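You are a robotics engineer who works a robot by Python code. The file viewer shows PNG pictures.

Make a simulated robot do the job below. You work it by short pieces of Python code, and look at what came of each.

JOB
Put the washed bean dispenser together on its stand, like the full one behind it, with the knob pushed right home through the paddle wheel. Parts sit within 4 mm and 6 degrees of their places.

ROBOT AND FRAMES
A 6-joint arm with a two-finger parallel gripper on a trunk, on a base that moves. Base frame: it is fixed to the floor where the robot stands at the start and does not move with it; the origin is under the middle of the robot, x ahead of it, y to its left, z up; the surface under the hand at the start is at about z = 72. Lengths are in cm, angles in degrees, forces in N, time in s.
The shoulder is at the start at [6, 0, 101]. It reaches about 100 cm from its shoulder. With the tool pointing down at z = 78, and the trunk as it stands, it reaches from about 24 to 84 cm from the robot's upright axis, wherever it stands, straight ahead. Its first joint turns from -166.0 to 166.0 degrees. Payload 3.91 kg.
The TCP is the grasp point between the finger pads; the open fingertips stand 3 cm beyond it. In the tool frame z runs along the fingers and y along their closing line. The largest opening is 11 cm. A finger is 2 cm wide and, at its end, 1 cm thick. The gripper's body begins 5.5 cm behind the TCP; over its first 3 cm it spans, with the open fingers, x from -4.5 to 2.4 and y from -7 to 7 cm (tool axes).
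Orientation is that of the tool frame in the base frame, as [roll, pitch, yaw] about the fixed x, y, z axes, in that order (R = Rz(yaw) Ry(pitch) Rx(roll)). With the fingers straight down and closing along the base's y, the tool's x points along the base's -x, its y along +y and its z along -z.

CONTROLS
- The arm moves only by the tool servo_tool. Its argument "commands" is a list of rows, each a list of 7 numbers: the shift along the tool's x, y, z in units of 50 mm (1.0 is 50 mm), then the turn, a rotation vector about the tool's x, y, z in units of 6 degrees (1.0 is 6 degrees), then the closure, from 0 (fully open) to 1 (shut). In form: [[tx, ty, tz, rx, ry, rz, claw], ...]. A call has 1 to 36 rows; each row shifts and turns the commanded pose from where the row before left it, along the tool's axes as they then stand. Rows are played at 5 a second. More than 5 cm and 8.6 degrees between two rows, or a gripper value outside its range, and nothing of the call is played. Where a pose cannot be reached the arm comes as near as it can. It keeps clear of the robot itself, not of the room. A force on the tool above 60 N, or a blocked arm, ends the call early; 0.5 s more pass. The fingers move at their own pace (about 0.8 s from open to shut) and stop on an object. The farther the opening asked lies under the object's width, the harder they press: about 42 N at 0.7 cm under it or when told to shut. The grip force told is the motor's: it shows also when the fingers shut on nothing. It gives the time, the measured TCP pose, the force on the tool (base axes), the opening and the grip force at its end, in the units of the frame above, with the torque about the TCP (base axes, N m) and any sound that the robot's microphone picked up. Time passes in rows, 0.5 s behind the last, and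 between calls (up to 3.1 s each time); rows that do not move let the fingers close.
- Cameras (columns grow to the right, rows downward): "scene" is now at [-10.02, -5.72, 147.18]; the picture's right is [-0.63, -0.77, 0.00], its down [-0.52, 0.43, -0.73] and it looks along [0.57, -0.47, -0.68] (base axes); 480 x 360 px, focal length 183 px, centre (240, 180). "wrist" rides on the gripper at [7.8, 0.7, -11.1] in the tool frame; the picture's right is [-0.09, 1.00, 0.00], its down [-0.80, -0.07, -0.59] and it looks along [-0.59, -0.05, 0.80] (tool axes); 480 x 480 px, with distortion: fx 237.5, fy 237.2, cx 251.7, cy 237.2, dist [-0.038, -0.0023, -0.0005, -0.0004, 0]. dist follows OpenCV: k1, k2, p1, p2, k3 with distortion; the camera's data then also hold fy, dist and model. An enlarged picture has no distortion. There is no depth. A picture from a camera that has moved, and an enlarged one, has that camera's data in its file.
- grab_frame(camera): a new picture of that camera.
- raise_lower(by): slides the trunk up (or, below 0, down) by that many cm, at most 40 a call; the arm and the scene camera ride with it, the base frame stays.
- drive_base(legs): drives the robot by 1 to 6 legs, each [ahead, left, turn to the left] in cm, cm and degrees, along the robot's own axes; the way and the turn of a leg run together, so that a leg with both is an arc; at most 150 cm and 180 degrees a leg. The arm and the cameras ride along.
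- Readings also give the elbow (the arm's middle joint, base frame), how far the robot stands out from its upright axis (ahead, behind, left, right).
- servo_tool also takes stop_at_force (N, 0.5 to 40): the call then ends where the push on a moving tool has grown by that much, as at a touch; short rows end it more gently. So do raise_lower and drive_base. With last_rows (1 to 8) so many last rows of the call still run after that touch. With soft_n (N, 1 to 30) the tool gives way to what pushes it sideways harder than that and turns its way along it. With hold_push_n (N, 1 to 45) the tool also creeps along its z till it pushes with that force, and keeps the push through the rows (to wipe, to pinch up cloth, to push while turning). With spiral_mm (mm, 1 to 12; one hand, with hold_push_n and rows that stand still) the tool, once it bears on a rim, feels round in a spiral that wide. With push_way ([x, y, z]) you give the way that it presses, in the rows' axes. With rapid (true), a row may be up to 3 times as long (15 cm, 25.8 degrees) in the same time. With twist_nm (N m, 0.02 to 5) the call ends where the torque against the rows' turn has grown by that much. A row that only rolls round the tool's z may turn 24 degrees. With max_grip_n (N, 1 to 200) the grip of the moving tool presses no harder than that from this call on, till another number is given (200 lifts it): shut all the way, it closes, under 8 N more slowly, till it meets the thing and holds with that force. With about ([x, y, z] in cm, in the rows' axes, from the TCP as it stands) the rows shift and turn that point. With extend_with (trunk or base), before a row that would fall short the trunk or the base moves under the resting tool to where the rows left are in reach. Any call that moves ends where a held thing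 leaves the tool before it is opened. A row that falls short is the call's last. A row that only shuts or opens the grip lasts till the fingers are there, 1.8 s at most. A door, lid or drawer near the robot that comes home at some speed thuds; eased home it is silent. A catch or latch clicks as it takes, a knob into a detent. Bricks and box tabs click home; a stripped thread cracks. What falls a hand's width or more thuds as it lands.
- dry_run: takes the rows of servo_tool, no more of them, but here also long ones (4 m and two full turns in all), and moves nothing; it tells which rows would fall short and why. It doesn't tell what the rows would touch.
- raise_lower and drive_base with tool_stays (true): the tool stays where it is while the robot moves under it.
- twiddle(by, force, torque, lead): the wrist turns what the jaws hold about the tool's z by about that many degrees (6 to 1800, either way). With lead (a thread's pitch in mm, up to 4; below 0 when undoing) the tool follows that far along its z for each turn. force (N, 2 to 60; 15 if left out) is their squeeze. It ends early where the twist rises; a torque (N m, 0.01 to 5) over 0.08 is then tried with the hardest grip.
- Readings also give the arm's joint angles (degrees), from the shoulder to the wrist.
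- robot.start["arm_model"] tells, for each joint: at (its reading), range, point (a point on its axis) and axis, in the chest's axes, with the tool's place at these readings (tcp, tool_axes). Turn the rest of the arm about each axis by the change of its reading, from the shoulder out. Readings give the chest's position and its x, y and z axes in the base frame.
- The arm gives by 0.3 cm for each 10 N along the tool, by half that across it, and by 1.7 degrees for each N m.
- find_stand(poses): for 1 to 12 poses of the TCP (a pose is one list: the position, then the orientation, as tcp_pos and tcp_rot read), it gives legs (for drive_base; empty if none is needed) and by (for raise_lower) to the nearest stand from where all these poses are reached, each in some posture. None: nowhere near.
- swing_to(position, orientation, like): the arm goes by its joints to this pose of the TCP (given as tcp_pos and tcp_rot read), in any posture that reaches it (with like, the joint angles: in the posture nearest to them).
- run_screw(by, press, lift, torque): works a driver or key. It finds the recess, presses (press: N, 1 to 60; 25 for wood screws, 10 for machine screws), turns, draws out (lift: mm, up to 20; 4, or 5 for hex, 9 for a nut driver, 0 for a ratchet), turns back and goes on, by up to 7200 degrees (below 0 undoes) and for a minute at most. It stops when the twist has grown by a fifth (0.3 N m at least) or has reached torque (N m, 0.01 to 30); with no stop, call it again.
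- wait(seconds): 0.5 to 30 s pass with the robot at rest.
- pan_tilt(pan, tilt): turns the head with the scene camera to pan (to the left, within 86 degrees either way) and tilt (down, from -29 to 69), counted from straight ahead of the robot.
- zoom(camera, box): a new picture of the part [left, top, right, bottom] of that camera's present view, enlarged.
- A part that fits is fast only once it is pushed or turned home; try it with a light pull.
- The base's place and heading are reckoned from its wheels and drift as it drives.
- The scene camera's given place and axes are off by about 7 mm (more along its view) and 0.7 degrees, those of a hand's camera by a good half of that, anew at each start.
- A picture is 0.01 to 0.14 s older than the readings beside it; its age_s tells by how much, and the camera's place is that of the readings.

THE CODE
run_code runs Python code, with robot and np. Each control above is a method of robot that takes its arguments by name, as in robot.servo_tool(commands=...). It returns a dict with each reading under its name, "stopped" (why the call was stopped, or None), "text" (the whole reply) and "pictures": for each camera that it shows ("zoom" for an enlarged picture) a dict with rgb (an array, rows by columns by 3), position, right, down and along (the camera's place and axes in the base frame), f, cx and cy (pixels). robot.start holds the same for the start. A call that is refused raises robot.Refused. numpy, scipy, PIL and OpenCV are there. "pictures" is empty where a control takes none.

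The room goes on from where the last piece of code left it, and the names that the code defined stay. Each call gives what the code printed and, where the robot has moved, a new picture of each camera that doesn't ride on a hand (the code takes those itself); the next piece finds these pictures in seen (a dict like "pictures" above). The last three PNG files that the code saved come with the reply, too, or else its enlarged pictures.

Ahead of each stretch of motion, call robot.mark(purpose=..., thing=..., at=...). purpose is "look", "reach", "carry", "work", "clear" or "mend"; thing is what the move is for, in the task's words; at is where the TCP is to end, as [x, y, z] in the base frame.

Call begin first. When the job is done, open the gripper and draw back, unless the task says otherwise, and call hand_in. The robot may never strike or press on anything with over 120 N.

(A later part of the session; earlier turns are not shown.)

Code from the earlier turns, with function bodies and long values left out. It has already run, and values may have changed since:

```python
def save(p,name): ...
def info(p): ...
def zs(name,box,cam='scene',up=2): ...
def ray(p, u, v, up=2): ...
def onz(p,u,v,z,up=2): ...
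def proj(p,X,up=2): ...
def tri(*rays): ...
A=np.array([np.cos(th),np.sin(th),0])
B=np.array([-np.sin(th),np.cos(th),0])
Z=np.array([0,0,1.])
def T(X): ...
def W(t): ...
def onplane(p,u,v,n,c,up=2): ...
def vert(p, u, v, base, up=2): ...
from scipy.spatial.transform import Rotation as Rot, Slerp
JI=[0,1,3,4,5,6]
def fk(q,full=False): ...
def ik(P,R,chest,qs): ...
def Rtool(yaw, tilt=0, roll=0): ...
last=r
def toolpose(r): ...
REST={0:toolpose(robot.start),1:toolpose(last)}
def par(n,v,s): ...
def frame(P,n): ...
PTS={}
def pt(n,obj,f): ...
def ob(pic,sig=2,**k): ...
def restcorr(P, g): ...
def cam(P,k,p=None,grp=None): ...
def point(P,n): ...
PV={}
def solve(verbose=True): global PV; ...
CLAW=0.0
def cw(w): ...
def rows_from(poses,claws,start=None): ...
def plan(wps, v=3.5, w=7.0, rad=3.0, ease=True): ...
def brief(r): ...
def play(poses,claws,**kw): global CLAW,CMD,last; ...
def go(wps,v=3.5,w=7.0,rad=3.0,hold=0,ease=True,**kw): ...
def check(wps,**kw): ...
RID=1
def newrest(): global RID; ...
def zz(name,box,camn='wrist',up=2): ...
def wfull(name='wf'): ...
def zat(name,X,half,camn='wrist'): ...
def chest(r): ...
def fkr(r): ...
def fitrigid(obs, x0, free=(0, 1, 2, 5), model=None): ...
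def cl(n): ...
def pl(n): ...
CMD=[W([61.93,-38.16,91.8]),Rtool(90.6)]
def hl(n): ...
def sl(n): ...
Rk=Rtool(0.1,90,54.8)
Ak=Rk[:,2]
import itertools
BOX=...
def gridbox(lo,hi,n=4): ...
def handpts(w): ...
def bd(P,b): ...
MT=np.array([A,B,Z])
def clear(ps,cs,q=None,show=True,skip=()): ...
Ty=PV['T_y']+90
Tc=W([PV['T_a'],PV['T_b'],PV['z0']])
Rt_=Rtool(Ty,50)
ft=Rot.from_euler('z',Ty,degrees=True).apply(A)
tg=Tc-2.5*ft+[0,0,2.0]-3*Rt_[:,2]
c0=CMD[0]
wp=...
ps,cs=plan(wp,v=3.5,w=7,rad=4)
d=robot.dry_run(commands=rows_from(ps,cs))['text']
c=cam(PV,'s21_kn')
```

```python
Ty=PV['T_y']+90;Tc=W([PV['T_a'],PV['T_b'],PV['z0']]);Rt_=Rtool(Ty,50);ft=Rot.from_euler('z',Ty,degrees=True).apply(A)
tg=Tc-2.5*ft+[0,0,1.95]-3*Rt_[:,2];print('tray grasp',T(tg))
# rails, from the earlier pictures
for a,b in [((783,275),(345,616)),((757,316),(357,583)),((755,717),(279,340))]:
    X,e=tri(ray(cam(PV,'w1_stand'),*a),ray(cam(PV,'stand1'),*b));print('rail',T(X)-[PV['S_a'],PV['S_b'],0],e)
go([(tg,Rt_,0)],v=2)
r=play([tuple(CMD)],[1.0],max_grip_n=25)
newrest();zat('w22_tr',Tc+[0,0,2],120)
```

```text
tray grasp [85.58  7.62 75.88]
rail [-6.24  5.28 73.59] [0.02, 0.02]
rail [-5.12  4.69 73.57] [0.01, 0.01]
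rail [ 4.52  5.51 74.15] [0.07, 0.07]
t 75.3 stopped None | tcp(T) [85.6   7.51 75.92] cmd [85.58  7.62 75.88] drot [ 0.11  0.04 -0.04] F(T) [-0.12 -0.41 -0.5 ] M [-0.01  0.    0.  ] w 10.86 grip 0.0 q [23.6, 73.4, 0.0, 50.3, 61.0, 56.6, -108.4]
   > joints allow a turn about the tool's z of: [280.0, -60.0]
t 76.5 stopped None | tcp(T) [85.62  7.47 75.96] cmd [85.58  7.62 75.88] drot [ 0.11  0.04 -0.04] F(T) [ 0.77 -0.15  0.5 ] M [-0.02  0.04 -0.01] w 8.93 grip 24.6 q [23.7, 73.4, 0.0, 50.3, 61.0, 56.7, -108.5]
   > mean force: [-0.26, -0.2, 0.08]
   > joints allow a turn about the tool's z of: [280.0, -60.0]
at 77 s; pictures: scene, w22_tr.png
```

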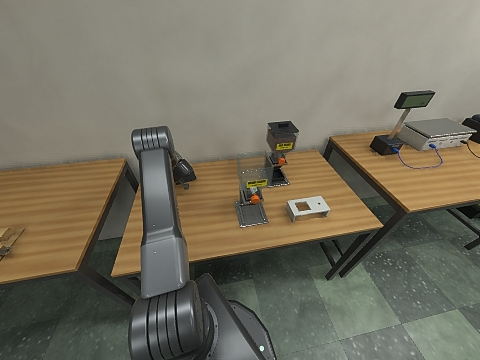

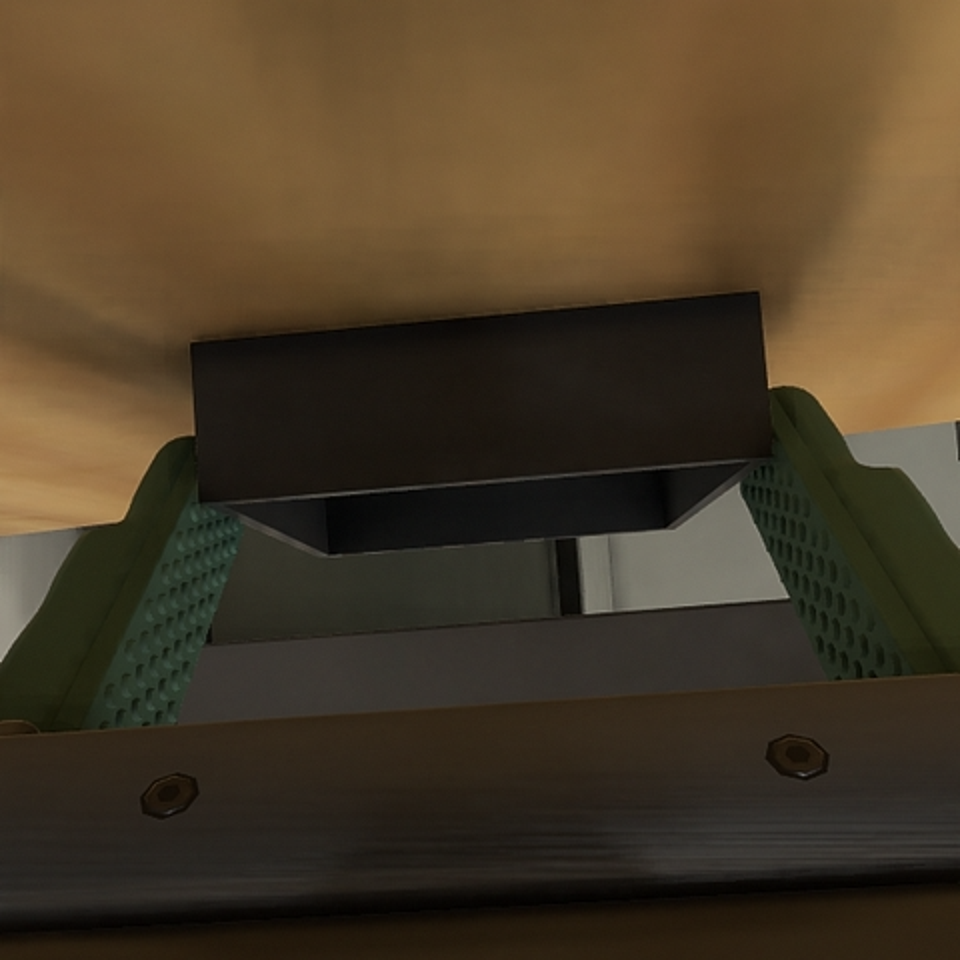

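```python
def tl(n): return np.array(PTS[n][1](PV))
tobs=dict(TgBR=(191,343),TgFR=(760,291),TtBR=(199,503),TtFR=(773,457),TtBL=(324,556),TtFL=(673,528))
x=fitrigid([('w22_tr',tl(n),uv) for n,uv in tobs.items()],[86.6,12.3,72,0,0,-12.7],range(6))
p0,R=REST[RID];tin=R.T@(W(x[:3])-p0);Rtin=R.T@MT.T@Rot.from_rotvec(np.radians(x[3:])).as_matrix();print(tin)
_hp=handpts
def handpts(w):
    d=_hp(w);d['tray']=gridbox([-4.5,-4.5,0],[4.5,4.5,2.6])@Rtin.T+tin;return d
Rs=Rtool(.1,50);pre=W([50,-38.15,73.3])-Rs@tin;fin=W([62,-38.15,72.7])-Rs@tin;print(T(pre),T(fin))
c0=CMD[0]
wp=[(c0+[0,0,5],Rt_,1),(W([63,-4,83]),Rtool(52,50),1),(W([46,-21,81.5]),Rtool(16,50),1),(pre+[0,0,1.5]-1*A,Rs,1),(pre,Rs,1)]
ps,cs=plan(wp,v=3.3,w=6.5,rad=5);q=clear(ps,cs,skip=('table',));print(robot.dry_run(commands=rows_from(ps,cs))['text'])
clear([(fin,Rs)],[cw(10.2)],q,skip=('base',))
```

```text
fit [ 86.54  12.43  72.07  -0.37  -0.15 -12.53] res [0, 0, -2, 0, 1, 0, 1, 0, -3, 0, 3, 0]
[-0.25  0.19  6.36]
[ 44.96 -38.35  77.2 ] [ 56.96 -38.35  76.6 ]
0 [85.6  7.6 77. ] [  24.   72.   51.   61.   57. -108.] dq 1 0.0 [(4.2, 'tray', 'lid'), (5.5, 'fing', 'lid')]
1 [85.5  7.6 79.3] [  24.   70.   52.   60.   58. -106.] dq 2 0.0 [(4.8, 'tray', 'lid'), (6.9, 'cam', 'lid')]
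2 [84.   6.8 81. ] [  24.   67.   57.   61.   56. -107.] dq 5 0.0 [(5.3, 'tray', 'lid'), (8.1, 'fing', 'lid')]
3 [81.2  5.4 81.3] [  25.   63.   64.   64.   53. -111.] dq 8 0.0 [(5.9, 'tray', 'lid'), (9.0, 'fing', 'lid')]
4 [78.4  3.9 81.6] [  27.   60.   71.   68.   50. -115.] dq 7 0.0 [(7.6, 'tray', 'lid'), (10.8, 'fing', 'lid')]
5 [75.6  2.5 81.8] [  28.   57.   78.   72.   47. -119.] dq 7 0.0 [(9.2, 'tray', 'lid'), (13.2, 'fing', 'lid')]
6 [72.8  1.  82.1] [  30.   55.   84.   76.   46. -124.] dq 6 0.0 [(10.6, 'tray', 'lid'), (13.6, 'fore', 'hopper')]
7 [69.9 -0.4 82.3] [  32.   53.   90.   80.   44. -129.] dq 6 0.0 [(12.2, 'tray', 'lid'), (12.6, 'fore', 'hopper')]
8 [67.1 -1.9 82.6] [  35.   51.   96.   85.   43. -134.] dq 6 0.0 [(11.6, 'fore', 'hopper'), (11.6, 'wrist', 'hopper')]
9 [64.4 -3.5 82.8] [  38.   49.  101.   89.   43. -140.] dq 5 0.0 [(10.5, 'fore', 'hopper'), (10.5, 'wrist', 'hopper')]
10 [61.9 -5.4 82.8] [  41.   48.  106.   93.   43. -145.] dq 6 0.0 [(10.1, 'fore', 'hopper'), (10.1, 'wrist', 'hopper')]
11 [59.5 -7.5 82.7] [  46.   48.  110.   98.   43. -152.] dq 6 0.0 [(10.3, 'fore', 'hopper'), (10.3, 'wrist', 'hopper')]
12 [57.3 -9.7 82.5] [  51.   48.  114.  102.   44. -158.] dq 6 0.0 [(11.1, 'fore', 'hopper'), (11.1, 'wrist', 'hopper')]
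13 [ 55.  -12.   82.3] [  57.   49.  118.  105.   45. -164.] dq 6 0.0 [(10.8, 'body', 'hopper'), (12.0, 'body', 'funnel')]
14 [ 52.7 -14.3  82.1] [  63.   50.  121.  108.   47. -169.] dq 6 0.0 [(10.3, 'body', 'hopper'), (11.9, 'body', 'funnel')]
15 [ 50.5 -16.5  81.9] [  70.   51.  124.  108.   48. -172.] dq 7 0.4 [(10.3, 'body', 'hopper'), (11.5, 'body', 'funnel')]
16 [ 48.3 -18.8  81.7] [  76.   50.  125.  106.   48. -172.] dq 6 1.0 [(10.8, 'body', 'hopper'), (10.8, 'tray', 'base')]
17 [ 46.7 -21.4  81.4] [  83.   51.  125.  104.   48. -172.] dq 6 1.3 [(8.8, 'tray', 'base'), (11.4, 'tray', 'plate')]
18 [ 45.7 -24.2  81. ] [  88.   52.  123.  102.   48. -172.] dq 5 1.0 [(6.3, 'tray', 'base'), (9.0, 'tray', 'plate')]
19 [ 45.3 -27.3  80.5] [  92.   53.  121.  101.   48. -172.] dq 4 0.5 [(4.1, 'tray', 'base'), (6.9, 'tray', 'plate')]
20 [ 44.9 -30.4  80. ] [  95.   54.  119.  100.   48. -171.] dq 3 0.0 [(3.4, 'tray', 'base'), (5.1, 'tray', 'spout')]
21 [ 44.5 -33.5  79.5] [  97.   55.  116.   98.   48. -167.] dq 4 0.0 [(2.9, 'tray', 'base'), (5.4, 'tray', 'spout')]
22 [ 44.2 -36.7  79. ] [  99.   55.  112.   97.   47. -164.] dq 4 0.0 [(2.4, 'tray', 'base'), (6.1, 'tray', 'spout')]
23 [ 44.4 -38.3  78.1] [ 100.   57.  110.   97.   47. -163.] dq 2 0.0 [(1.6, 'tray', 'base'), (6.5, 'tray', 'spout')]
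24 [ 45.  -38.4  77.2] [  99.   58.  110.   99.   47. -164.] dq 2 0.0 [(0.5, 'tray', 'base'), (6.6, 'tray', 'spout')]
would fall short: row 17 (row 17: joint 6 at its end (1 is at the shoulder); short by 2.2 cm and 3.0 degrees; another posture of the arm reaches the last pose; with extend_with the robot looks for a place from which the rows are in reach)
0 [ 57.  -38.4  76.6] [  83.   59.  100.  107.   41. -154.] dq 17 0.0 [(0.7, 'tray', 'table'), (2.0, 'fing', 'table')]
at 77 s; pictures: scene
```

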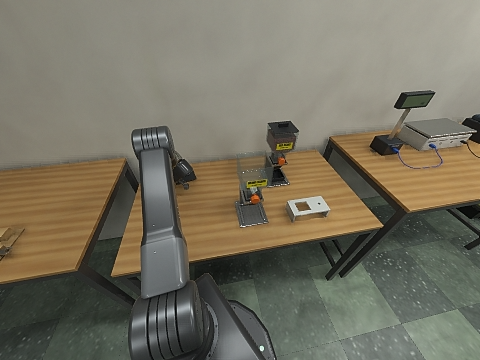

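```python
wp=[(c0+[0,0,5],Rt_,1),(W([63,-4,84]),Rtool(56,45),1),(W([46,-22,83]),Rtool(24,42),1),(pre+[0,0,2]-1*A,Rtool(.1,48),1),(pre,Rs,1)]
ps,cs=plan(wp,v=3.3,w=6.5,rad=5);q=clear(ps,cs,skip=('table',));d=robot.dry_run(commands=rows_from(ps,cs))['text'];print(d)
clear([(fin,Rs)],[cw(10.2)],q,skip=('base','table'))
```

```text
0 [85.6  7.6 77. ] [  24.   72.   51.   61.   57. -108.] dq 1 0.0 [(4.2, 'tray', 'lid'), (5.5, 'fing', 'lid')]
1 [85.5  7.6 79.3] [  24.   70.   52.   60.   58. -106.] dq 2 0.0 [(4.8, 'tray', 'lid'), (6.9, 'cam', 'lid')]
2 [84.   6.8 81. ] [  24.   66.   57.   60.   56. -107.] dq 5 0.0 [(5.4, 'tray', 'lid'), (8.1, 'fing', 'lid')]
3 [81.2  5.4 81.5] [  25.   63.   64.   63.   53. -110.] dq 7 0.0 [(6.0, 'tray', 'lid'), (9.2, 'fing', 'lid')]
4 [78.4  3.9 81.9] [  26.   60.   71.   65.   50. -113.] dq 7 0.0 [(7.8, 'tray', 'lid'), (11.1, 'fing', 'lid')]
5 [75.5  2.5 82.3] [  28.   57.   77.   67.   48. -116.] dq 6 0.0 [(9.5, 'tray', 'lid'), (13.5, 'fing', 'lid')]
6 [72.7  1.  82.7] [  29.   54.   83.   70.   45. -119.] dq 6 0.0 [(11.0, 'tray', 'lid'), (13.9, 'fore', 'hopper')]
7 [69.9 -0.5 83.1] [  31.   51.   89.   73.   44. -122.] dq 6 0.0 [(12.7, 'tray', 'lid'), (12.9, 'fore', 'hopper')]
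8 [67.  -1.9 83.4] [  33.   49.   94.   75.   42. -126.] dq 5 0.0 [(11.9, 'fore', 'hopper'), (11.9, 'wrist', 'hopper')]
9 [64.3 -3.6 83.7] [  35.   46.   99.   78.   41. -129.] dq 5 0.0 [(10.8, 'fore', 'hopper'), (10.8, 'wrist', 'hopper')]
10 [61.8 -5.5 83.8] [  38.   45.  104.   81.   40. -133.] dq 5 0.0 [(9.8, 'fore', 'hopper'), (9.8, 'wrist', 'hopper')]
11 [59.5 -7.7 83.8] [  42.   44.  108.   84.   39. -138.] dq 4 0.0 [(9.3, 'fore', 'hopper'), (9.3, 'wrist', 'hopper')]
12 [ 57.3 -10.   83.7] [  47.   43.  112.   87.   39. -142.] dq 5 0.0 [(9.5, 'fore', 'hopper'), (9.5, 'wrist', 'hopper')]
13 [ 55.1 -12.3  83.5] [  52.   43.  115.   89.   39. -146.] dq 5 0.0 [(9.4, 'body', 'hopper'), (10.2, 'wrist', 'hopper')]
14 [ 52.9 -14.7  83.4] [  58.   43.  117.   91.   39. -150.] dq 6 0.0 [(9.0, 'body', 'hopper'), (10.6, 'wrist', 'hopper')]
15 [ 50.7 -17.   83.3] [  64.   43.  120.   91.   39. -153.] dq 6 0.0 [(8.7, 'body', 'hopper'), (10.4, 'body', 'funnel')]
16 [ 48.6 -19.4  83.1] [  70.   43.  122.   91.   40. -156.] dq 6 0.0 [(8.5, 'body', 'hopper'), (9.9, 'body', 'funnel')]
17 [ 46.9 -21.9  82.8] [  76.   43.  122.   91.   40. -158.] dq 6 0.0 [(8.9, 'body', 'hopper'), (9.3, 'tray', 'base')]
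18 [ 45.8 -24.7  82.3] [  82.   45.  121.   91.   41. -160.] dq 6 0.0 [(6.9, 'tray', 'base'), (9.4, 'tray', 'plate')]
19 [ 45.3 -27.8  81.7] [  87.   47.  119.   91.   42. -161.] dq 5 0.0 [(4.4, 'tray', 'base'), (6.9, 'tray', 'plate')]
20 [ 44.9 -30.9  80.9] [  92.   49.  117.   92.   43. -161.] dq 4 0.0 [(3.6, 'tray', 'base'), (5.0, 'tray', 'spout')]
21 [ 44.5 -34.   80.2] [  95.   51.  115.   93.   44. -160.] dq 4 0.0 [(3.0, 'tray', 'base'), (5.4, 'tray', 'spout')]
22 [ 44.1 -37.1  79.5] [  98.   53.  112.   94.   45. -159.] dq 3 0.0 [(2.6, 'tray', 'base'), (6.2, 'tray', 'spout')]
23 [ 44.5 -38.4  78.2] [  99.   56.  110.   97.   46. -162.] dq 3 0.0 [(1.5, 'tray', 'base'), (6.5, 'tray', 'spout')]
24 [ 45.  -38.4  77.2] [  99.   58.  110.   99.   47. -164.] dq 3 0.0 [(0.5, 'tray', 'base'), (6.6, 'tray', 'spout')]
every row is in reach
0 [ 57.  -38.4  76.6] [  83.   59.  100.  107.   41. -154.] dq 17 0.0 [(2.0, 'tray', 'col'), (2.2, 'body', 'knob')]
at 77 s; pictures: scene
```

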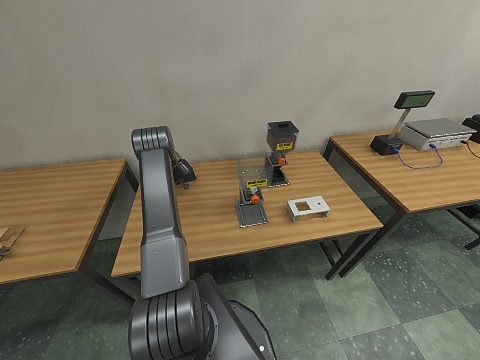

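```python
robot.mark(purpose='carry',thing='tray onto the stand',at=fin.tolist())
play(ps,cs)
newrest();zat('w23_tr',W([53,-38.15,75]),120);wfull();zat('s23_tr',W([55,-38.15,75]),28,'scene')
```

```text
t 82.7 stopped None | tcp(T) [ 45.16 -38.21  77.2 ] cmd [ 44.96 -38.35  77.2 ] drot [-0.13  0.1   0.25] F(T) [ 1.04 -0.46 -1.2 ] M [-0.03  0.05  0.01] w 8.92 grip 24.7 q [98.6, 57.9, 0.0, 109.8, 99.2, 46.8, -164.3]
   > joints allow a turn about the tool's z of: [330.0, 0.0]
at 83 s; pictures: scene, w23_tr.png, wf.png, s23_tr.png
```

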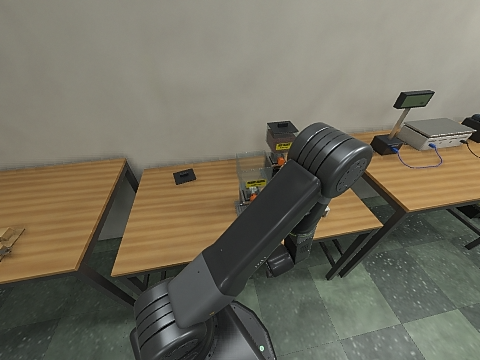

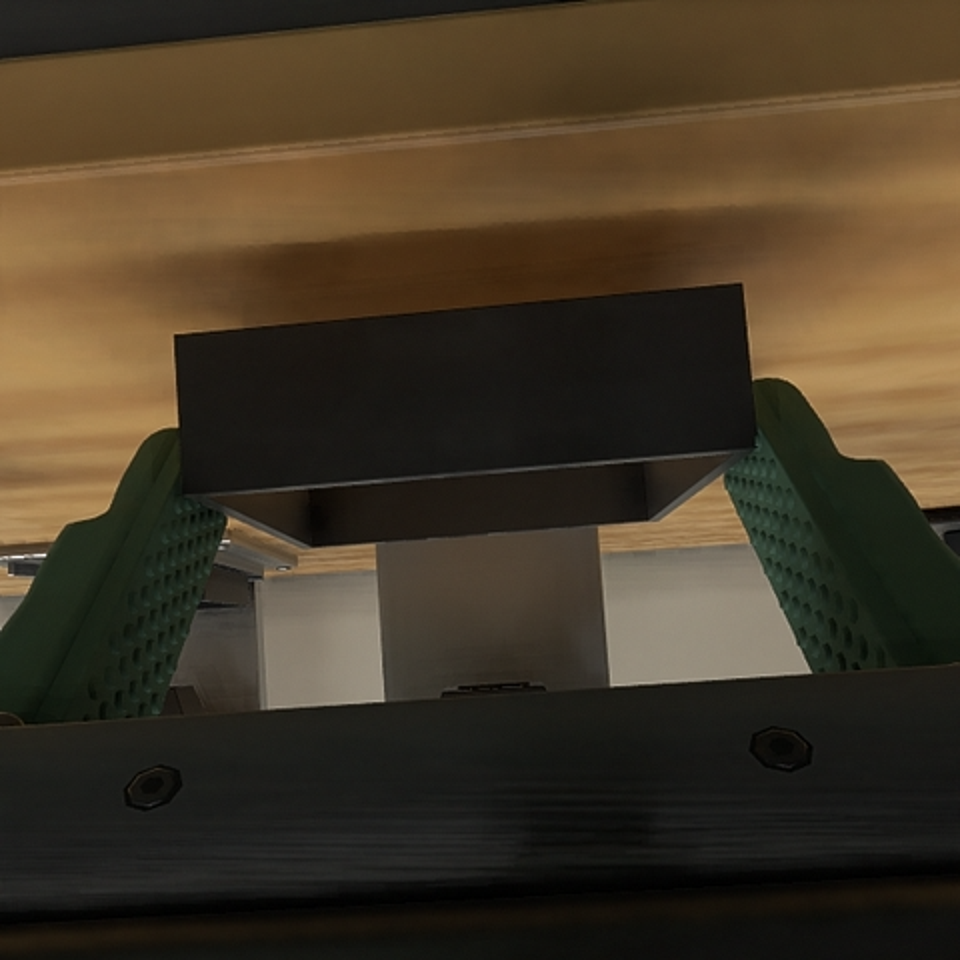

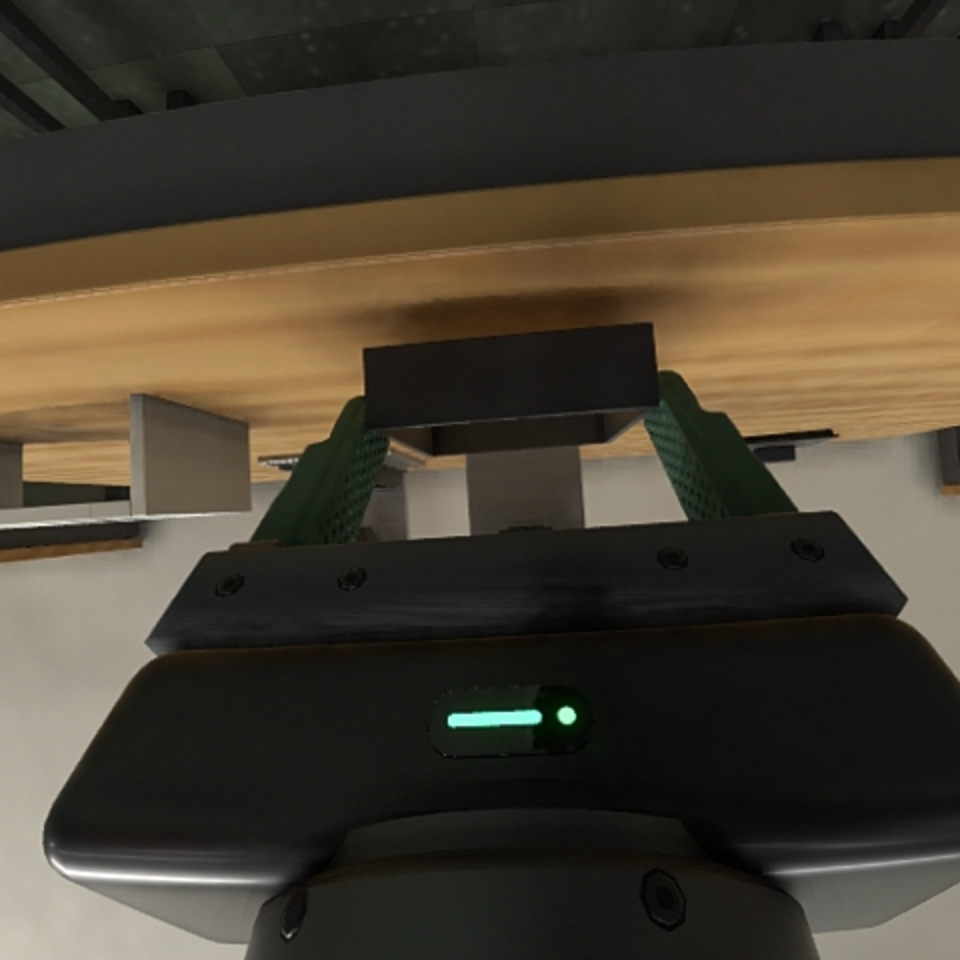

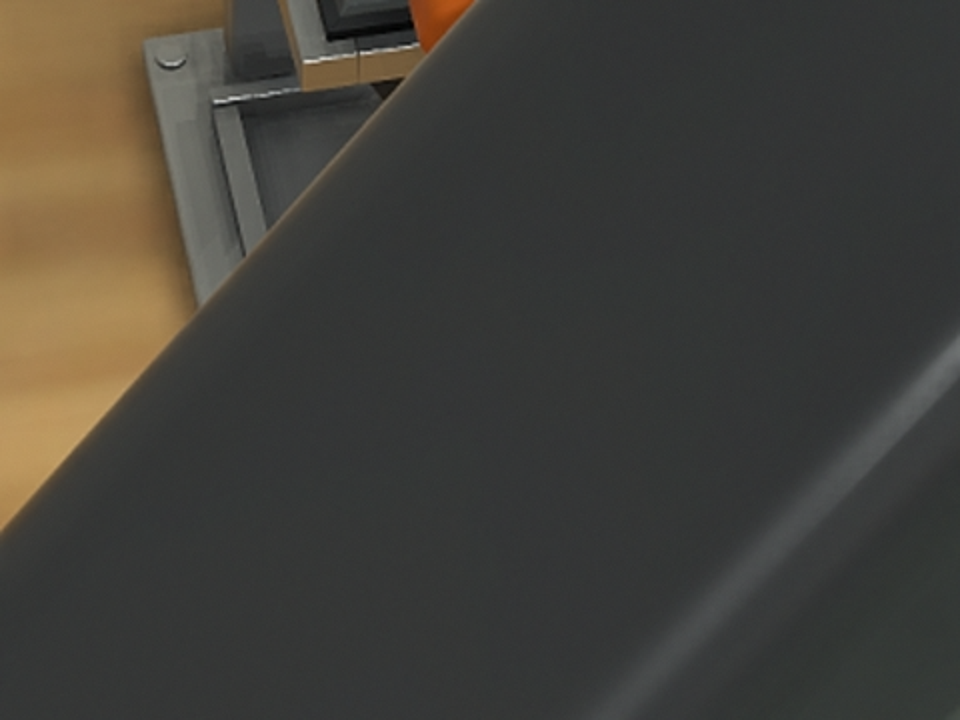

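```python
c=cam(PV,'w23_tr');p0,R=REST[RID]
tobs=dict(TgBR=(174,335),TgFR=(742,283),TtBR=(183,495),TtFR=(756,448),TtBL=(306,548),TtFL=(655,520))
x=fitrigid([('w23_tr',tl(n),uv) for n,uv in tobs.items()],[50,-38.15,73.3,0,0,-90],range(6));print(R.T@(W(x[:3])-p0))
print(Rot.from_rotvec(np.radians(x[3:])).as_euler('zyx',degrees=True))
e=[T(onplane(c,*uv,A,68.7)) for uv in [(377,545),(386,700),(598,528),(610,685)]];print(e,np.mean([q[1] for q in e]))
print(T(fkr(last)[0]))
```

```text
fit [ 50.04 -38.3   73.41  -0.72  -0.04 -89.96] res [0, 0, -1, 0, 0, 0, 0, 0, -3, 0, 3, 0]
[-0.25 -0.1   6.18]
[-89.96   0.43  -0.48]
[array([ 68.7 , -42.66,  74.44]), array([ 68.7 , -42.66,  80.73]), array([ 68.7 , -33.69,  74.38]), array([ 68.7 , -33.68,  80.68])] -38.171666237789495
[ 45.   -38.37  77.22]
at 83 s; pictures: none, as the robot has not moved
```

```python
c0=CMD[0]
ps,cs=plan([(c0+W([4,.13,-.3]),Rs,1),(c0+W([10.5,.14,-.5]),Rs,1),(c0+W([12.25,.14,-.55]),Rs,1)],v=0.8,rad=1)
r=play(ps,cs,stop_at_force=4)
newrest();zat('w24_tr',W([60,-38.15,75]),120);zat('s24_tr',W([60,-38.15,78]),28,'scene')
```

```text
t 88.2 stopped None | tcp(T) [ 57.39 -38.13  76.79] cmd [ 57.21 -38.21  76.65] drot [-0.13  0.2   0.15] F(T) [-0.5  -1.18 -0.9 ] M [-0.01  0.05 -0.04] w 8.92 grip 23.9 q [81.7, 58.6, 0.0, 100.4, 107.8, 40.0, -153.8]
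   > joints allow a turn about the tool's z of: [320.0, -20.0]
at 88 s; pictures: scene, w24_tr.png, s24_tr.png
```

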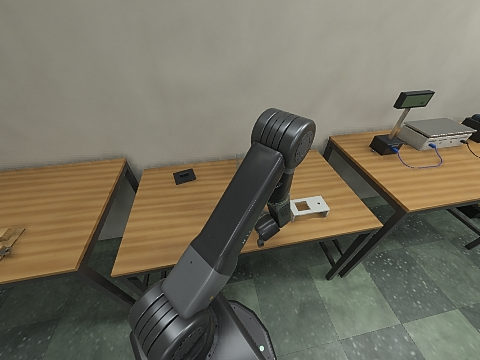

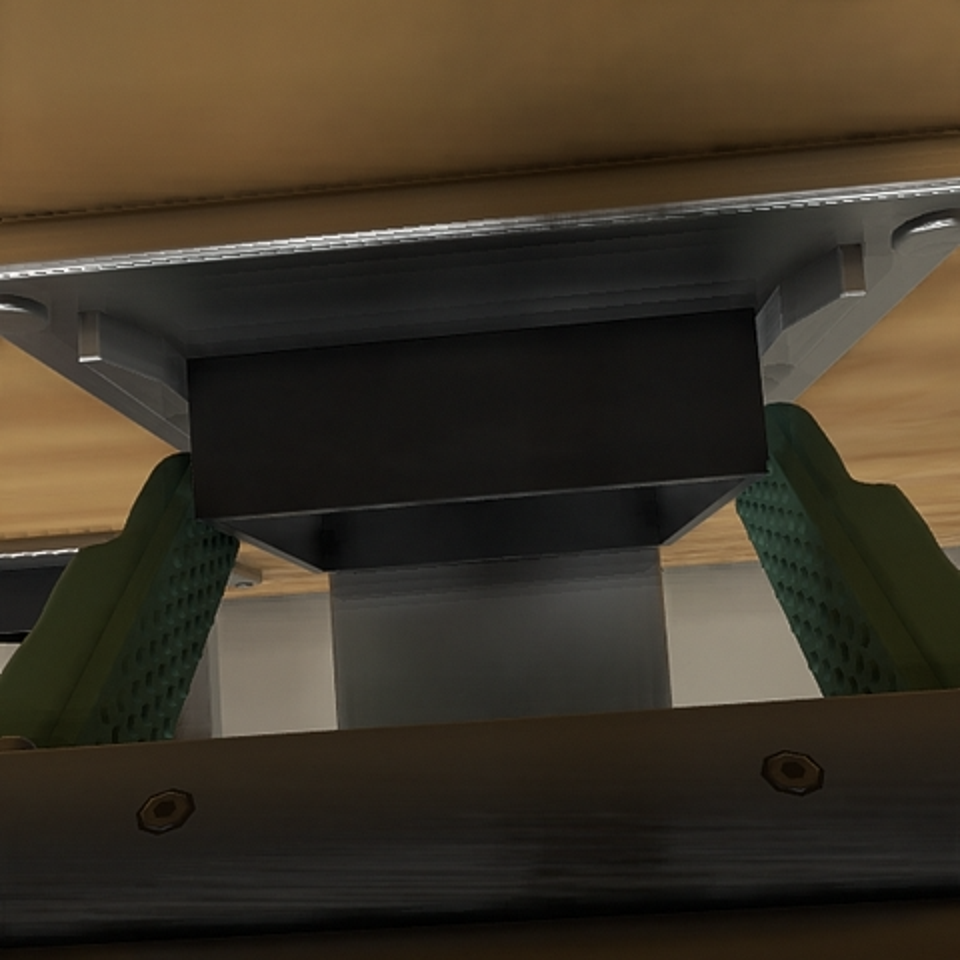

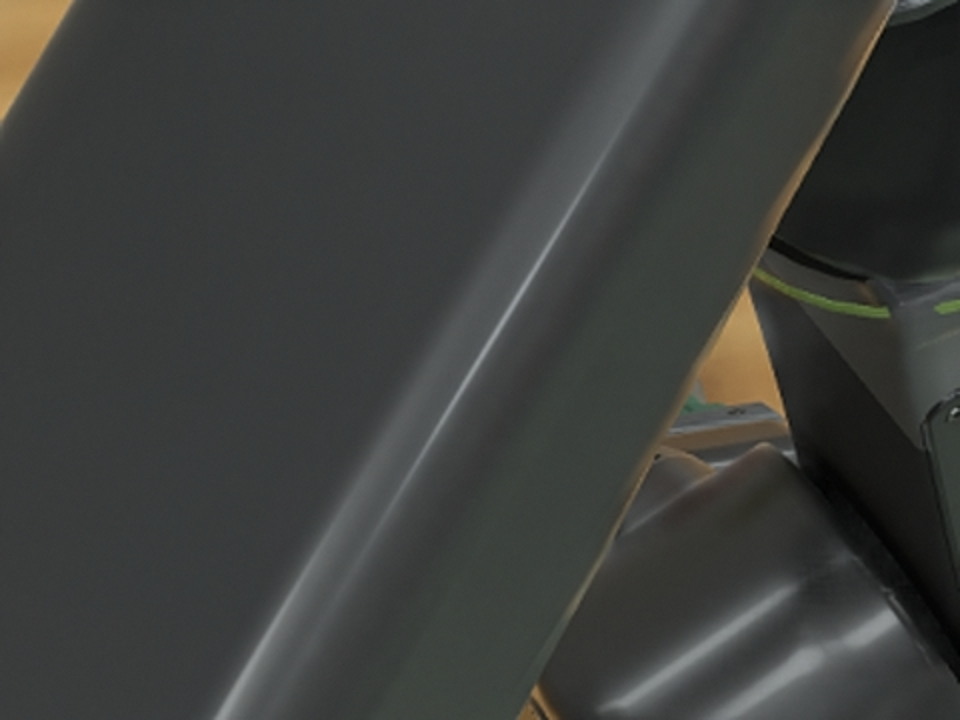

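```python
c=cam(PV,'w24_tr');p0,R=REST[RID]
tobs=dict(TgBR=(187,360),TgFR=(754,308),TtBR=(196,519),TtFR=(768,472),TtBL=(319,572),TtFL=(667,544))
x=fitrigid([('w24_tr',tl(n),uv) for n,uv in tobs.items()],[62,-38.15,72.8,0,0,-90],range(6))
print('rail tips',[T(onplane(c,*uv,A,55.76)) for uv in [(78,312),(99,311),(80,362),(102,360),(839,246),(861,244),(843,295),(865,293)]])
xf=fitrigid([('s15_fk',sl(n),uv) for n,uv in dict(StFL=(220,475),StFR=(719,413)).items()]+[('full1',sl(n),uv) for n,uv in dict(StFL=(380,321),StFR=(631,291),SsFL=(319,651),SsFR=(644,603),SsBL=(213,401),StBL=(280,123)).items()],[85,-58,PV['z0'],0,0,0],(0,1,5))
xt=fitrigid([('full1',tl(n),uv) for n,uv in dict(TtFL=(350,547),TtFR=(589,517),TtBL=(279,396),TgFR=(582,566)).items()]+[('full',tl(n),uv) for n,uv in dict(TtFL=(305,498),TtFR=(517,474),TtBL=(229,374),TtBR=(436,351),TgFR=(511,521)).items()],[85,-58,72.68,0,0,0],(0,1,5));print(xt-xf)
cs1=cam(PV,'s21_kn');print('stop edge',[T(onz(cs1,*uv,z))-[62,-38.15,0] for uv in [(113,601),(235,583)] for z in(73.6,74.15)])
c4=cam(PV,'w2_st2');c1=cam(PV,'w1_stand')
for a,b in [((202,861),None),((786,818),(755,717))]:
    if b: X,e=tri(ray(c4,*a),ray(c1,*b),ray(cs1,113,601));print(T(X)-[62,-38.15,0],e)
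```

```text
fit [ 62.34 -38.19  72.96  -0.71  -0.01 -90.  ] res [1, -1, -1, 0, 1, 0, 0, 0, -3, 0, 3, 0]
rail tips [array([ 55.76, -43.42,  73.02]), array([ 55.76, -43.13,  73.03]), array([ 55.76, -43.42,  73.72]), array([ 55.76, -43.11,  73.72]), array([ 55.76, -33.15,  73.02]), array([ 55.76, -32.87,  73.02]), array([ 55.76, -33.16,  73.68]), array([ 55.76, -32.88,  73.68])]
fit [ 84.93 -58.1   72.     0.     0.     0.27] res [-4, 1, 1, 0, 2, 1, 2, -1, -1, -4, 0, -2, 0, 2, 0, 1]
fit [ 85.21 -58.2   72.68   0.     0.     0.22] res [4, 2, 0, 0, 4, -2, -5, 3, 2, 1, 0, -1, 2, -3, -6, -4, -7, 2]
[ 0.28 -0.1   0.68  0.    0.   -0.05]
stop edge [array([ 4.83,  5.35, 73.6 ]), array([ 4.39,  5.43, 74.15]), array([ 4.83,  2.69, 73.6 ]), array([ 4.39,  2.79, 74.15])]
[ 4.65  5.36 73.7 ] [0.05, 0.04, 0.08]
at 88 s; pictures: none, as the robot has not moved
```

```python
handpts=_hp
BOX['tray']=([57.7,-42.7,72],[66.8,-33.6,75.4])
La,Lb,Ly=PV['L_a'],PV['L_b'],PV['L_y'];Rl=Rtool(Ly,20);fl=Rot.from_euler('z',Ly,degrees=True).apply(A)
lg=W([La,Lb,73.65])+.24*fl-3*Rl[:,2];print(T(lg))
c0=CMD[0]
wp=[(c0+W([-9.5,0,2]),Rs,cw(10.5)),(W([46,-22,87]),Rtool(8,35),cw(9)),(W([66,-9,87]),Rtool(12,25),cw(7.5)),(lg-5.5*Rl[:,2],Rl,cw(7))]
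CLAW0=CLAW;CLAW=cw(10.5);ps,cs=plan(wp,v=3.5,w=6.5,rad=4);CLAW=CLAW0
q=clear(ps,cs,skip=('table','base'));d=robot.dry_run(commands=rows_from(ps,cs))['text'];print(d)
```

```text
[94.9  -4.77 76.47]
0 [ 56.  -38.2  76.9] [  83.   58.  102.  108.   41. -155.] dq 1 0.0 [(0.6, 'fing', 'tray'), (2.8, 'body', 'knob')]
1 [ 53.5 -38.2  77.4] [  86.   58.  104.  106.   42. -157.] dq 3 0.0 [(1.7, 'fing', 'tray'), (4.4, 'body', 'knob')]
2 [ 50.3 -38.1  78.2] [  90.   56.  107.  103.   44. -159.] dq 4 0.0 [(4.8, 'fing', 'tray'), (7.3, 'body', 'knob')]
3 [ 48.1 -36.9  79.2] [  92.   54.  111.  102.   44. -160.] dq 3 0.0 [(7.1, 'fing', 'tray'), (8.6, 'fing', 'spout')]
4 [ 47.3 -34.3  80.6] [  90.   50.  115.  101.   41. -159.] dq 4 0.0 [(8.3, 'fing', 'tray'), (9.0, 'fing', 'spout')]
5 [ 47.  -31.3  82.2] [  87.   45.  118.  100.   38. -156.] dq 5 0.0 [(8.2, 'fing', 'knob'), (8.6, 'fing', 'plate')]
6 [ 46.7 -28.2  83.8] [  82.   40.  122.   99.   34. -152.] dq 5 0.0 [(7.9, 'fing', 'knob'), (8.4, 'fing', 'plate')]
7 [ 46.3 -25.2  85.3] [  76.   35.  124.   96.   30. -144.] dq 8 0.0 [(8.9, 'fing', 'plate'), (9.0, 'fing', 'knob')]
8 [ 46.9 -22.5  86.5] [  68.   30.  125.   91.   25. -133.] dq 12 0.0 [(8.6, 'body', 'hopper'), (9.8, 'fing', 'plate')]
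9 [ 48.8 -20.2  87. ] [  59.   28.  124.   88.   20. -122.] dq 10 0.0 [(7.8, 'body', 'hopper'), (9.5, 'body', 'funnel')]
10 [ 51.6 -18.4  87. ] [  50.   29.  121.   82.   16. -108.] dq 14 0.0 [(7.6, 'body', 'hopper'), (9.2, 'body', 'funnel')]
11 [ 54.5 -16.5  87. ] [ 41.  30. 117.  70.  12. -88.] dq 20 0.0 [(8.7, 'body', 'hopper'), (10.2, 'body', 'funnel')]
12 [ 57.4 -14.6  87. ] [ 32.  31. 115.  51.   9. -63.] dq 25 0.0 [(10.0, 'body', 'hopper'), (11.5, 'body', 'funnel')]
13 [ 60.3 -12.7  87. ] [ 26.  33. 113.  32.   7. -39.] dq 25 0.0 [(11.3, 'body', 'hopper'), (12.8, 'body', 'funnel')]
14 [ 63.1 -10.9  87. ] [ 22.  36. 110.  16.   8. -20.] dq 19 0.0 [(12.7, 'body', 'hopper'), (14.1, 'fore', 'hopper')]
15 [66.1 -9.4 86.8] [ 20.  38. 106.   8.  12. -12.] dq 9 0.0 [(14.2, 'body', 'hopper'), (15.4, 'fore', 'hopper')]
16 [69.4 -8.5 86.3] [ 20.  41. 100.   6.  14.  -9.] dq 5 0.0 [(15.0, 'body', 'hopper'), (16.3, 'fore', 'hopper')]
17 [72.7 -8.1 85.7] [20. 45. 94.  5. 18. -8.] dq 6 0.0 [(15.5, 'body', 'hopper'), (16.8, 'fing', 'lid')]
18 [76.  -7.6 85. ] [20. 48. 88.  4. 21. -8.] dq 6 0.0 [(13.8, 'fing', 'lid'), (16.2, 'body', 'hopper')]
19 [79.4 -7.1 84.4] [20. 51. 81.  4. 25. -7.] dq 7 0.0 [(11.1, 'fing', 'lid'), (17.5, 'body', 'hopper')]
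20 [82.7 -6.7 83.7] [20. 55. 74.  3. 29. -7.] dq 7 0.0 [(8.9, 'fing', 'lid'), (17.3, 'body', 'lid')]
21 [86.1 -6.2 83. ] [20. 59. 67.  3. 33. -7.] dq 8 0.0 [(7.1, 'fing', 'lid'), (15.4, 'body', 'lid')]
22 [89.4 -5.7 82.4] [20. 63. 58.  3. 38. -7.] dq 8 0.0 [(6.2, 'fing', 'lid'), (13.9, 'body', 'lid')]
23 [91.9 -5.4 81.9] [20. 67. 51.  3. 42. -7.] dq 7 0.0 [(5.7, 'fing', 'lid'), (12.2, 'body', 'wall')]
24 [93.1 -5.2 81.6] [20. 68. 48.  3. 44. -7.] dq 3 0.0 [(5.5, 'fing', 'lid'), (11.0, 'body', 'wall')]
every row is in reach
at 88 s; pictures: scene
```

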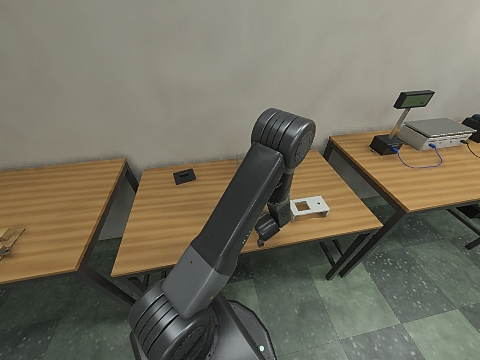

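```python
wp=[(c0+W([-9.5,0,2]),Rs,cw(10.5)),(W([47,-22,89]),Rtool(8,18),cw(9)),(W([66,-9,89]),Rtool(12,10),cw(7.5)),(lg-5.5*Rl[:,2],Rl,cw(7))]
CLAW=cw(10.5);ps,cs=plan(wp,v=3.5,w=6.5,rad=4);CLAW=CLAW0
q=clear(ps,cs,skip=('table','base'));d=robot.dry_run(commands=rows_from(ps,cs))['text'];print(d)
if 'every row' in d:
    robot.mark(purpose='clear',thing='tray',at=(c0+W([-9.5,0,2])).tolist())
    play([tuple(CMD)],[cw(10.5)],max_grip_n=200)
    robot.mark(purpose='reach',thing='lid',at=lg.tolist())
    play(ps,cs)
    newrest();zat('w25_l',W([La,Lb,73.5]),120);zat('s25_tr',W([60,-38.15,79]),30,'scene');zat('s25_top',W([62,-38.15,102]),30,'scene')
```

```text
0 [ 56.  -38.2  76.9] [  83.   58.  102.  108.   41. -155.] dq 1 0.0 [(0.6, 'fing', 'tray'), (2.8, 'body', 'knob')]
1 [ 53.5 -38.2  77.4] [  86.   57.  104.  106.   42. -157.] dq 3 0.0 [(1.7, 'fing', 'tray'), (4.5, 'body', 'knob')]
2 [ 50.2 -38.1  78.2] [  90.   56.  107.  103.   44. -159.] dq 4 0.0 [(4.8, 'fing', 'tray'), (7.4, 'body', 'knob')]
3 [ 48.2 -36.9  79.4] [  92.   53.  111.  101.   43. -159.] dq 3 0.0 [(7.1, 'fing', 'tray'), (8.6, 'fing', 'spout')]
4 [ 47.5 -34.4  81.1] [  88.   47.  114.   97.   36. -152.] dq 7 0.0 [(8.3, 'fing', 'tray'), (8.8, 'fing', 'knob')]
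5 [ 47.4 -31.5  82.9] [  80.   40.  116.   90.   29. -140.] dq 12 0.0 [(7.8, 'fing', 'knob'), (8.1, 'body', 'knob')]
6 [ 47.3 -28.6  84.8] [  71.   34.  118.   77.   22. -119.] dq 21 0.0 [(7.2, 'fing', 'knob'), (7.6, 'body', 'knob')]
7 [ 47.2 -25.7  86.6] [ 59.  28. 121.  55.  18. -87.] dq 32 0.0 [(6.9, 'body', 'hopper'), (7.9, 'body', 'funnel')]
8 [ 47.5 -22.9  88.2] [ 47.  24. 123.  29.  17. -53.] dq 34 0.0 [(6.1, 'body', 'hopper'), (7.7, 'body', 'funnel')]
9 [ 49.2 -20.6  88.9] [ 39.  24. 123.  18.  18. -36.] dq 17 0.0 [(6.1, 'body', 'hopper'), (7.8, 'body', 'funnel')]
10 [ 51.9 -18.6  89. ] [ 34.  25. 120.  12.  19. -25.] dq 10 0.0 [(7.0, 'body', 'hopper'), (8.5, 'body', 'funnel')]
11 [ 54.8 -16.7  89. ] [ 30.  28. 117.   7.  22. -18.] dq 8 0.0 [(8.5, 'body', 'hopper'), (10.0, 'body', 'funnel')]
12 [ 57.7 -14.7  89. ] [ 26.  30. 113.   4.  24. -12.] dq 6 0.0 [(9.9, 'body', 'hopper'), (11.4, 'body', 'funnel')]
13 [ 60.5 -12.8  89. ] [ 24.  32. 108.   3.  28.  -8.] dq 5 0.0 [(11.4, 'body', 'hopper'), (13.0, 'body', 'funnel')]
14 [ 63.4 -10.8  89. ] [ 21.  35. 103.   2.  31.  -5.] dq 5 0.0 [(13.4, 'body', 'hopper'), (15.0, 'body', 'funnel')]
15 [66.4 -9.3 88.7] [20. 38. 97.  1. 35. -4.] dq 6 0.0 [(14.9, 'body', 'hopper'), (16.4, 'body', 'funnel')]
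16 [69.6 -8.5 88. ] [19. 41. 92.  1. 35. -4.] dq 5 0.0 [(15.6, 'body', 'hopper'), (17.1, 'body', 'funnel')]
17 [72.9 -8.  87.1] [20. 45. 87.  1. 36. -5.] dq 5 0.0 [(16.1, 'body', 'hopper'), (17.7, 'fing', 'lid')]
18 [76.2 -7.6 86.2] [20. 48. 82.  2. 36. -5.] dq 5 0.0 [(14.6, 'fing', 'lid'), (17.0, 'body', 'hopper')]
19 [79.5 -7.1 85.3] [20. 52. 76.  2. 37. -5.] dq 6 0.0 [(11.8, 'fing', 'lid'), (18.4, 'body', 'hopper')]
20 [82.8 -6.6 84.4] [20. 56. 70.  2. 38. -6.] dq 6 0.0 [(9.4, 'fing', 'lid'), (17.8, 'body', 'lid')]
21 [86.1 -6.2 83.5] [20. 60. 64.  2. 40. -6.] dq 6 0.0 [(7.6, 'fing', 'lid'), (16.0, 'body', 'lid')]
22 [89.4 -5.7 82.6] [20. 64. 57.  2. 41. -6.] dq 7 0.0 [(6.5, 'fing', 'lid'), (14.3, 'body', 'lid')]
23 [91.9 -5.4 82. ] [20. 67. 51.  3. 43. -7.] dq 6 0.0 [(5.8, 'fing', 'lid'), (12.1, 'body', 'wall')]
24 [93.1 -5.2 81.6] [20. 68. 48.  3. 44. -7.] dq 3 0.0 [(5.5, 'fing', 'lid'), (11.0, 'body', 'wall')]
every row is in reach
t 89.3 stopped None | tcp(T) [ 57.35 -38.16  76.79] cmd [ 57.21 -38.21  76.65] drot [-0.07  0.2   0.12] F(T) [-0.15  0.49  0.2 ] M [-0.    0.01 -0.01] w 10.51 grip 0.0 q [81.8, 58.6, 0.0, 100.4, 107.6, 40.0, -153.6]
   > mean force: [0.14, -0.06, -0.12]
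   > joints allow a turn about the tool's z of: [320.0, -20.0]
t 95.9 stopped None | tcp(T) [93.18 -5.06 81.65] cmd [93.07 -5.21 81.64] drot [-0.16 -0.14 -0.15] F(T) [ 0.72 -0.07  0.6 ] M [-0.   -0.04  0.03] w 7.05 grip 0.0 q [20.3, 67.6, 0.0, 48.9, 2.4, 43.4, -6.7]
   > joints allow a turn about the tool's z of: [180.0, -160.0]
at 96 s; pictures: scene, w25_l.png, s25_tr.png, s25_top.png
```

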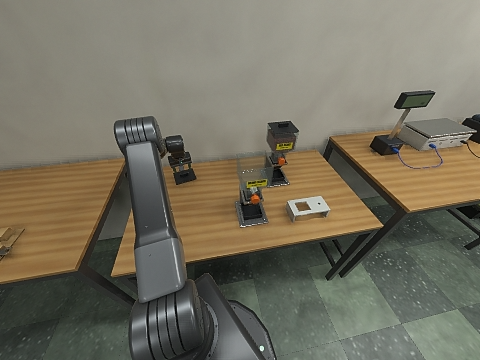

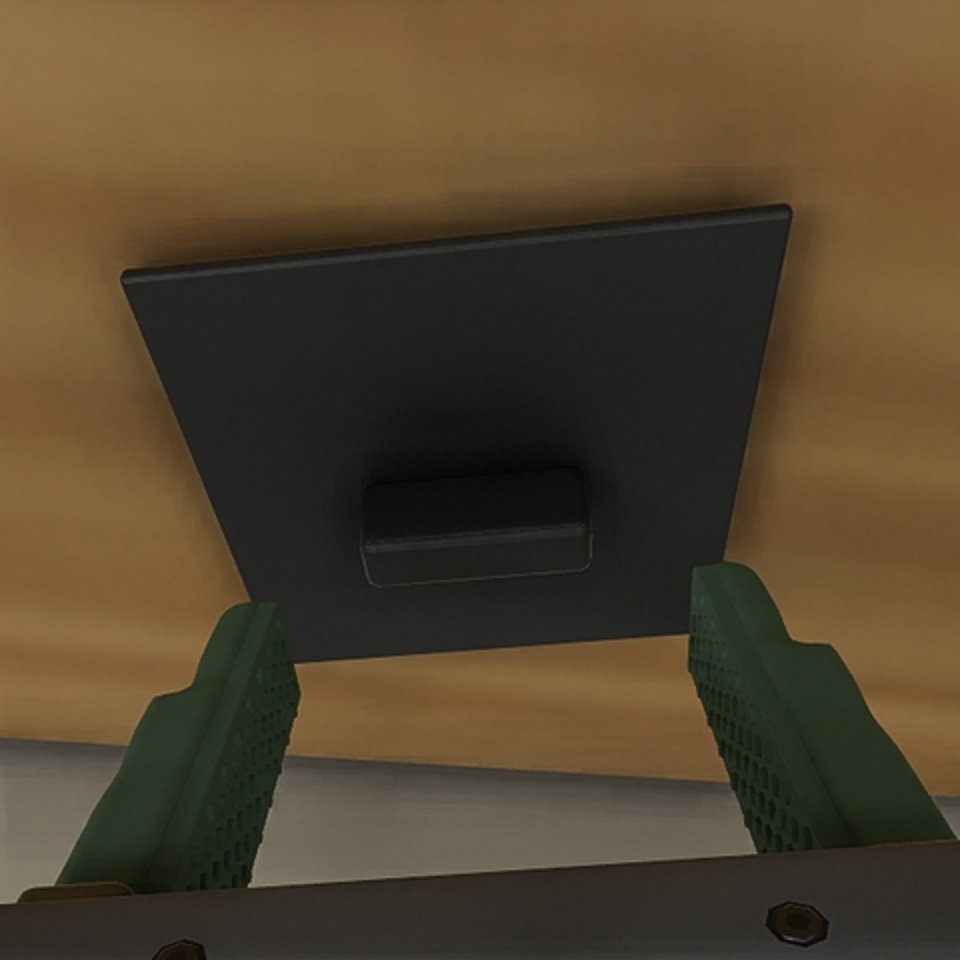

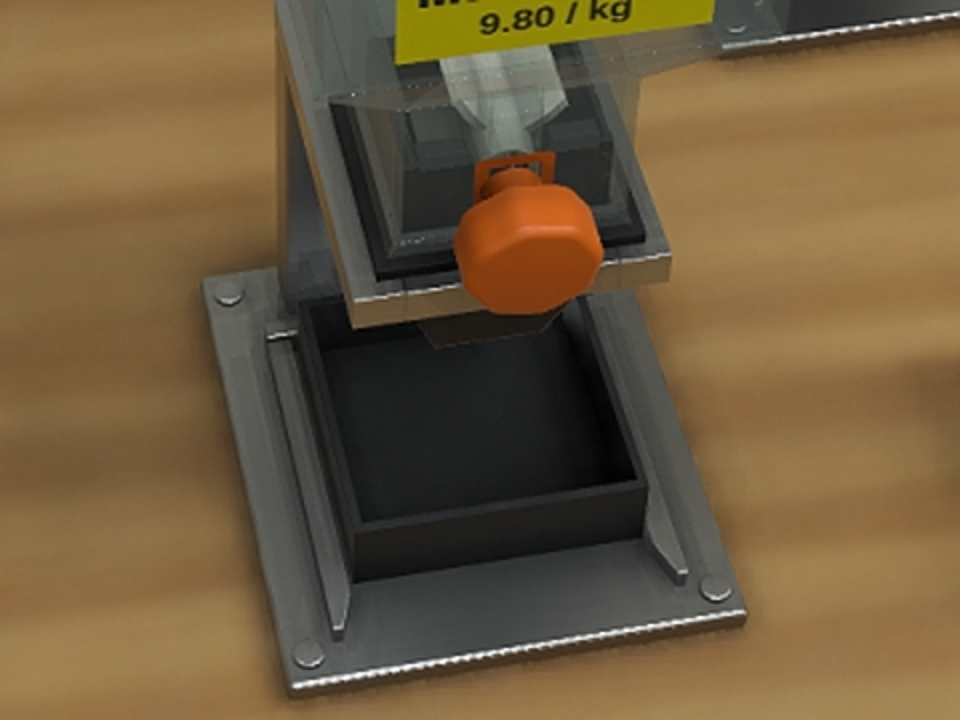

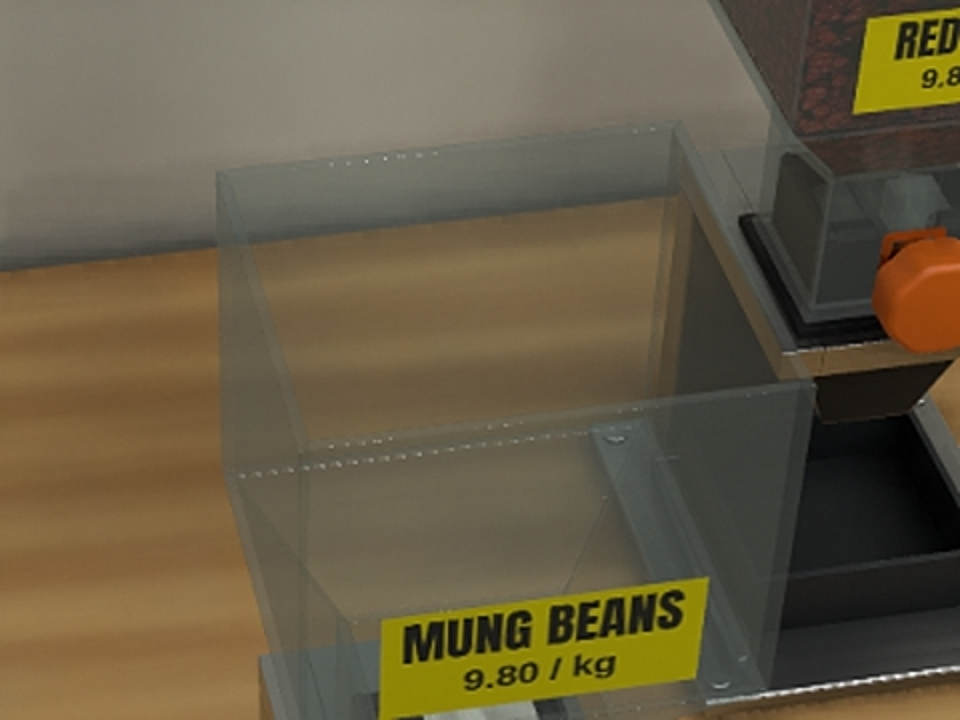

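```python
ob('s25_tr',StFL=(350,303),StFR=(671,255),SsFL=(309,654),SsFR=(715,587),SsBL=(229,293),SbBL=(202,279),SbFL=(290,687),SbFR=(747,614),sig=2.5)
ob('w25_l',LFR=(120,282),LFL=(793,214),sig=3)
solve(False);print({k:round(float(v),2) for k,v in PV.items() if k.startswith(('z0','nw25','L','S_','St'))})
xt=fitrigid([('s25_tr',tl(n),uv) for n,uv in dict(TtFL=(355,531),TtFR=(648,486),TtBL=(299,301),TgFL=(355,583),TgFR=(643,537)).items()],[62,-38.15,PV['z0']+PV['St'],0,0,0],(0,1,5))
xh=fitrigid([('s25_top',hl(n),uv) for n,uv in dict(H2FR=(299,452),H2BR=(817,384),H2FL=(216,171),H2BL=(679,121)).items()],[62,-38.2,86,0,0,-90],(0,1,5))
c=cam(PV,'w25_l');zt=PV['z0']+PV['Lz']
Ml=Rot.from_euler('z',PV['L_y'],degrees=True).as_matrix()
def Lc(X): return Ml.T@(T(X)-[PV['L_a'],PV['L_b'],0])
print('back edge',[Lc(onz(c,*uv,zt)) for uv in [(296,662),(688,633)]],'handle',[Lc(onz(c,*uv,zt)) for uv in [(366,485),(582,467)]],[Lc(onz(c,*uv,zt+1.9)) for uv in [(361,548),(592,528),(372,588),(590,570)]])
```

```text
{'z0': 72.05, 'S_a': 61.98, 'S_b': -38.18, 'S_y': 0.03, 'St': 0.7, 'Stf': -3.98, 'Stb': 7.92, 'Stw': 4.48, 'L_a': 95.77, 'L_b': -4.62, 'L_y': 13.52, 'La': 5.52, 'Lb': 6.05, 'Lz': 1.01, 'nw25_0': -0.1, 'nw25_1': 0.09, 'nw25_2': -0.07, 'nw25_3': 0.04, 'nw25_4': 0.04, 'nw25_5': 0.01}
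fit [ 62.24 -38.32  72.75   0.     0.    -0.05] res [1, 1, 0, 0, 1, 0, 0, 0, -2, 0]
fit [ 62.12 -38.37  86.     0.     0.   -89.9 ] res [2, -1, -2, 2, 1, 1, -1, -1]
back edge [array([ 5.49, -5.52, 73.06]), array([ 5.52,  5.46, 73.06])] handle [array([-0.43, -2.45, 73.06]), array([-0.41,  2.44, 73.06])] [array([-0.3 , -2.51, 74.96]), array([-0.33,  2.48, 74.96]), array([ 0.92, -2.49, 74.96]), array([ 0.91,  2.46, 74.96])]
at 96 s; pictures: none, as the robot has not moved
```

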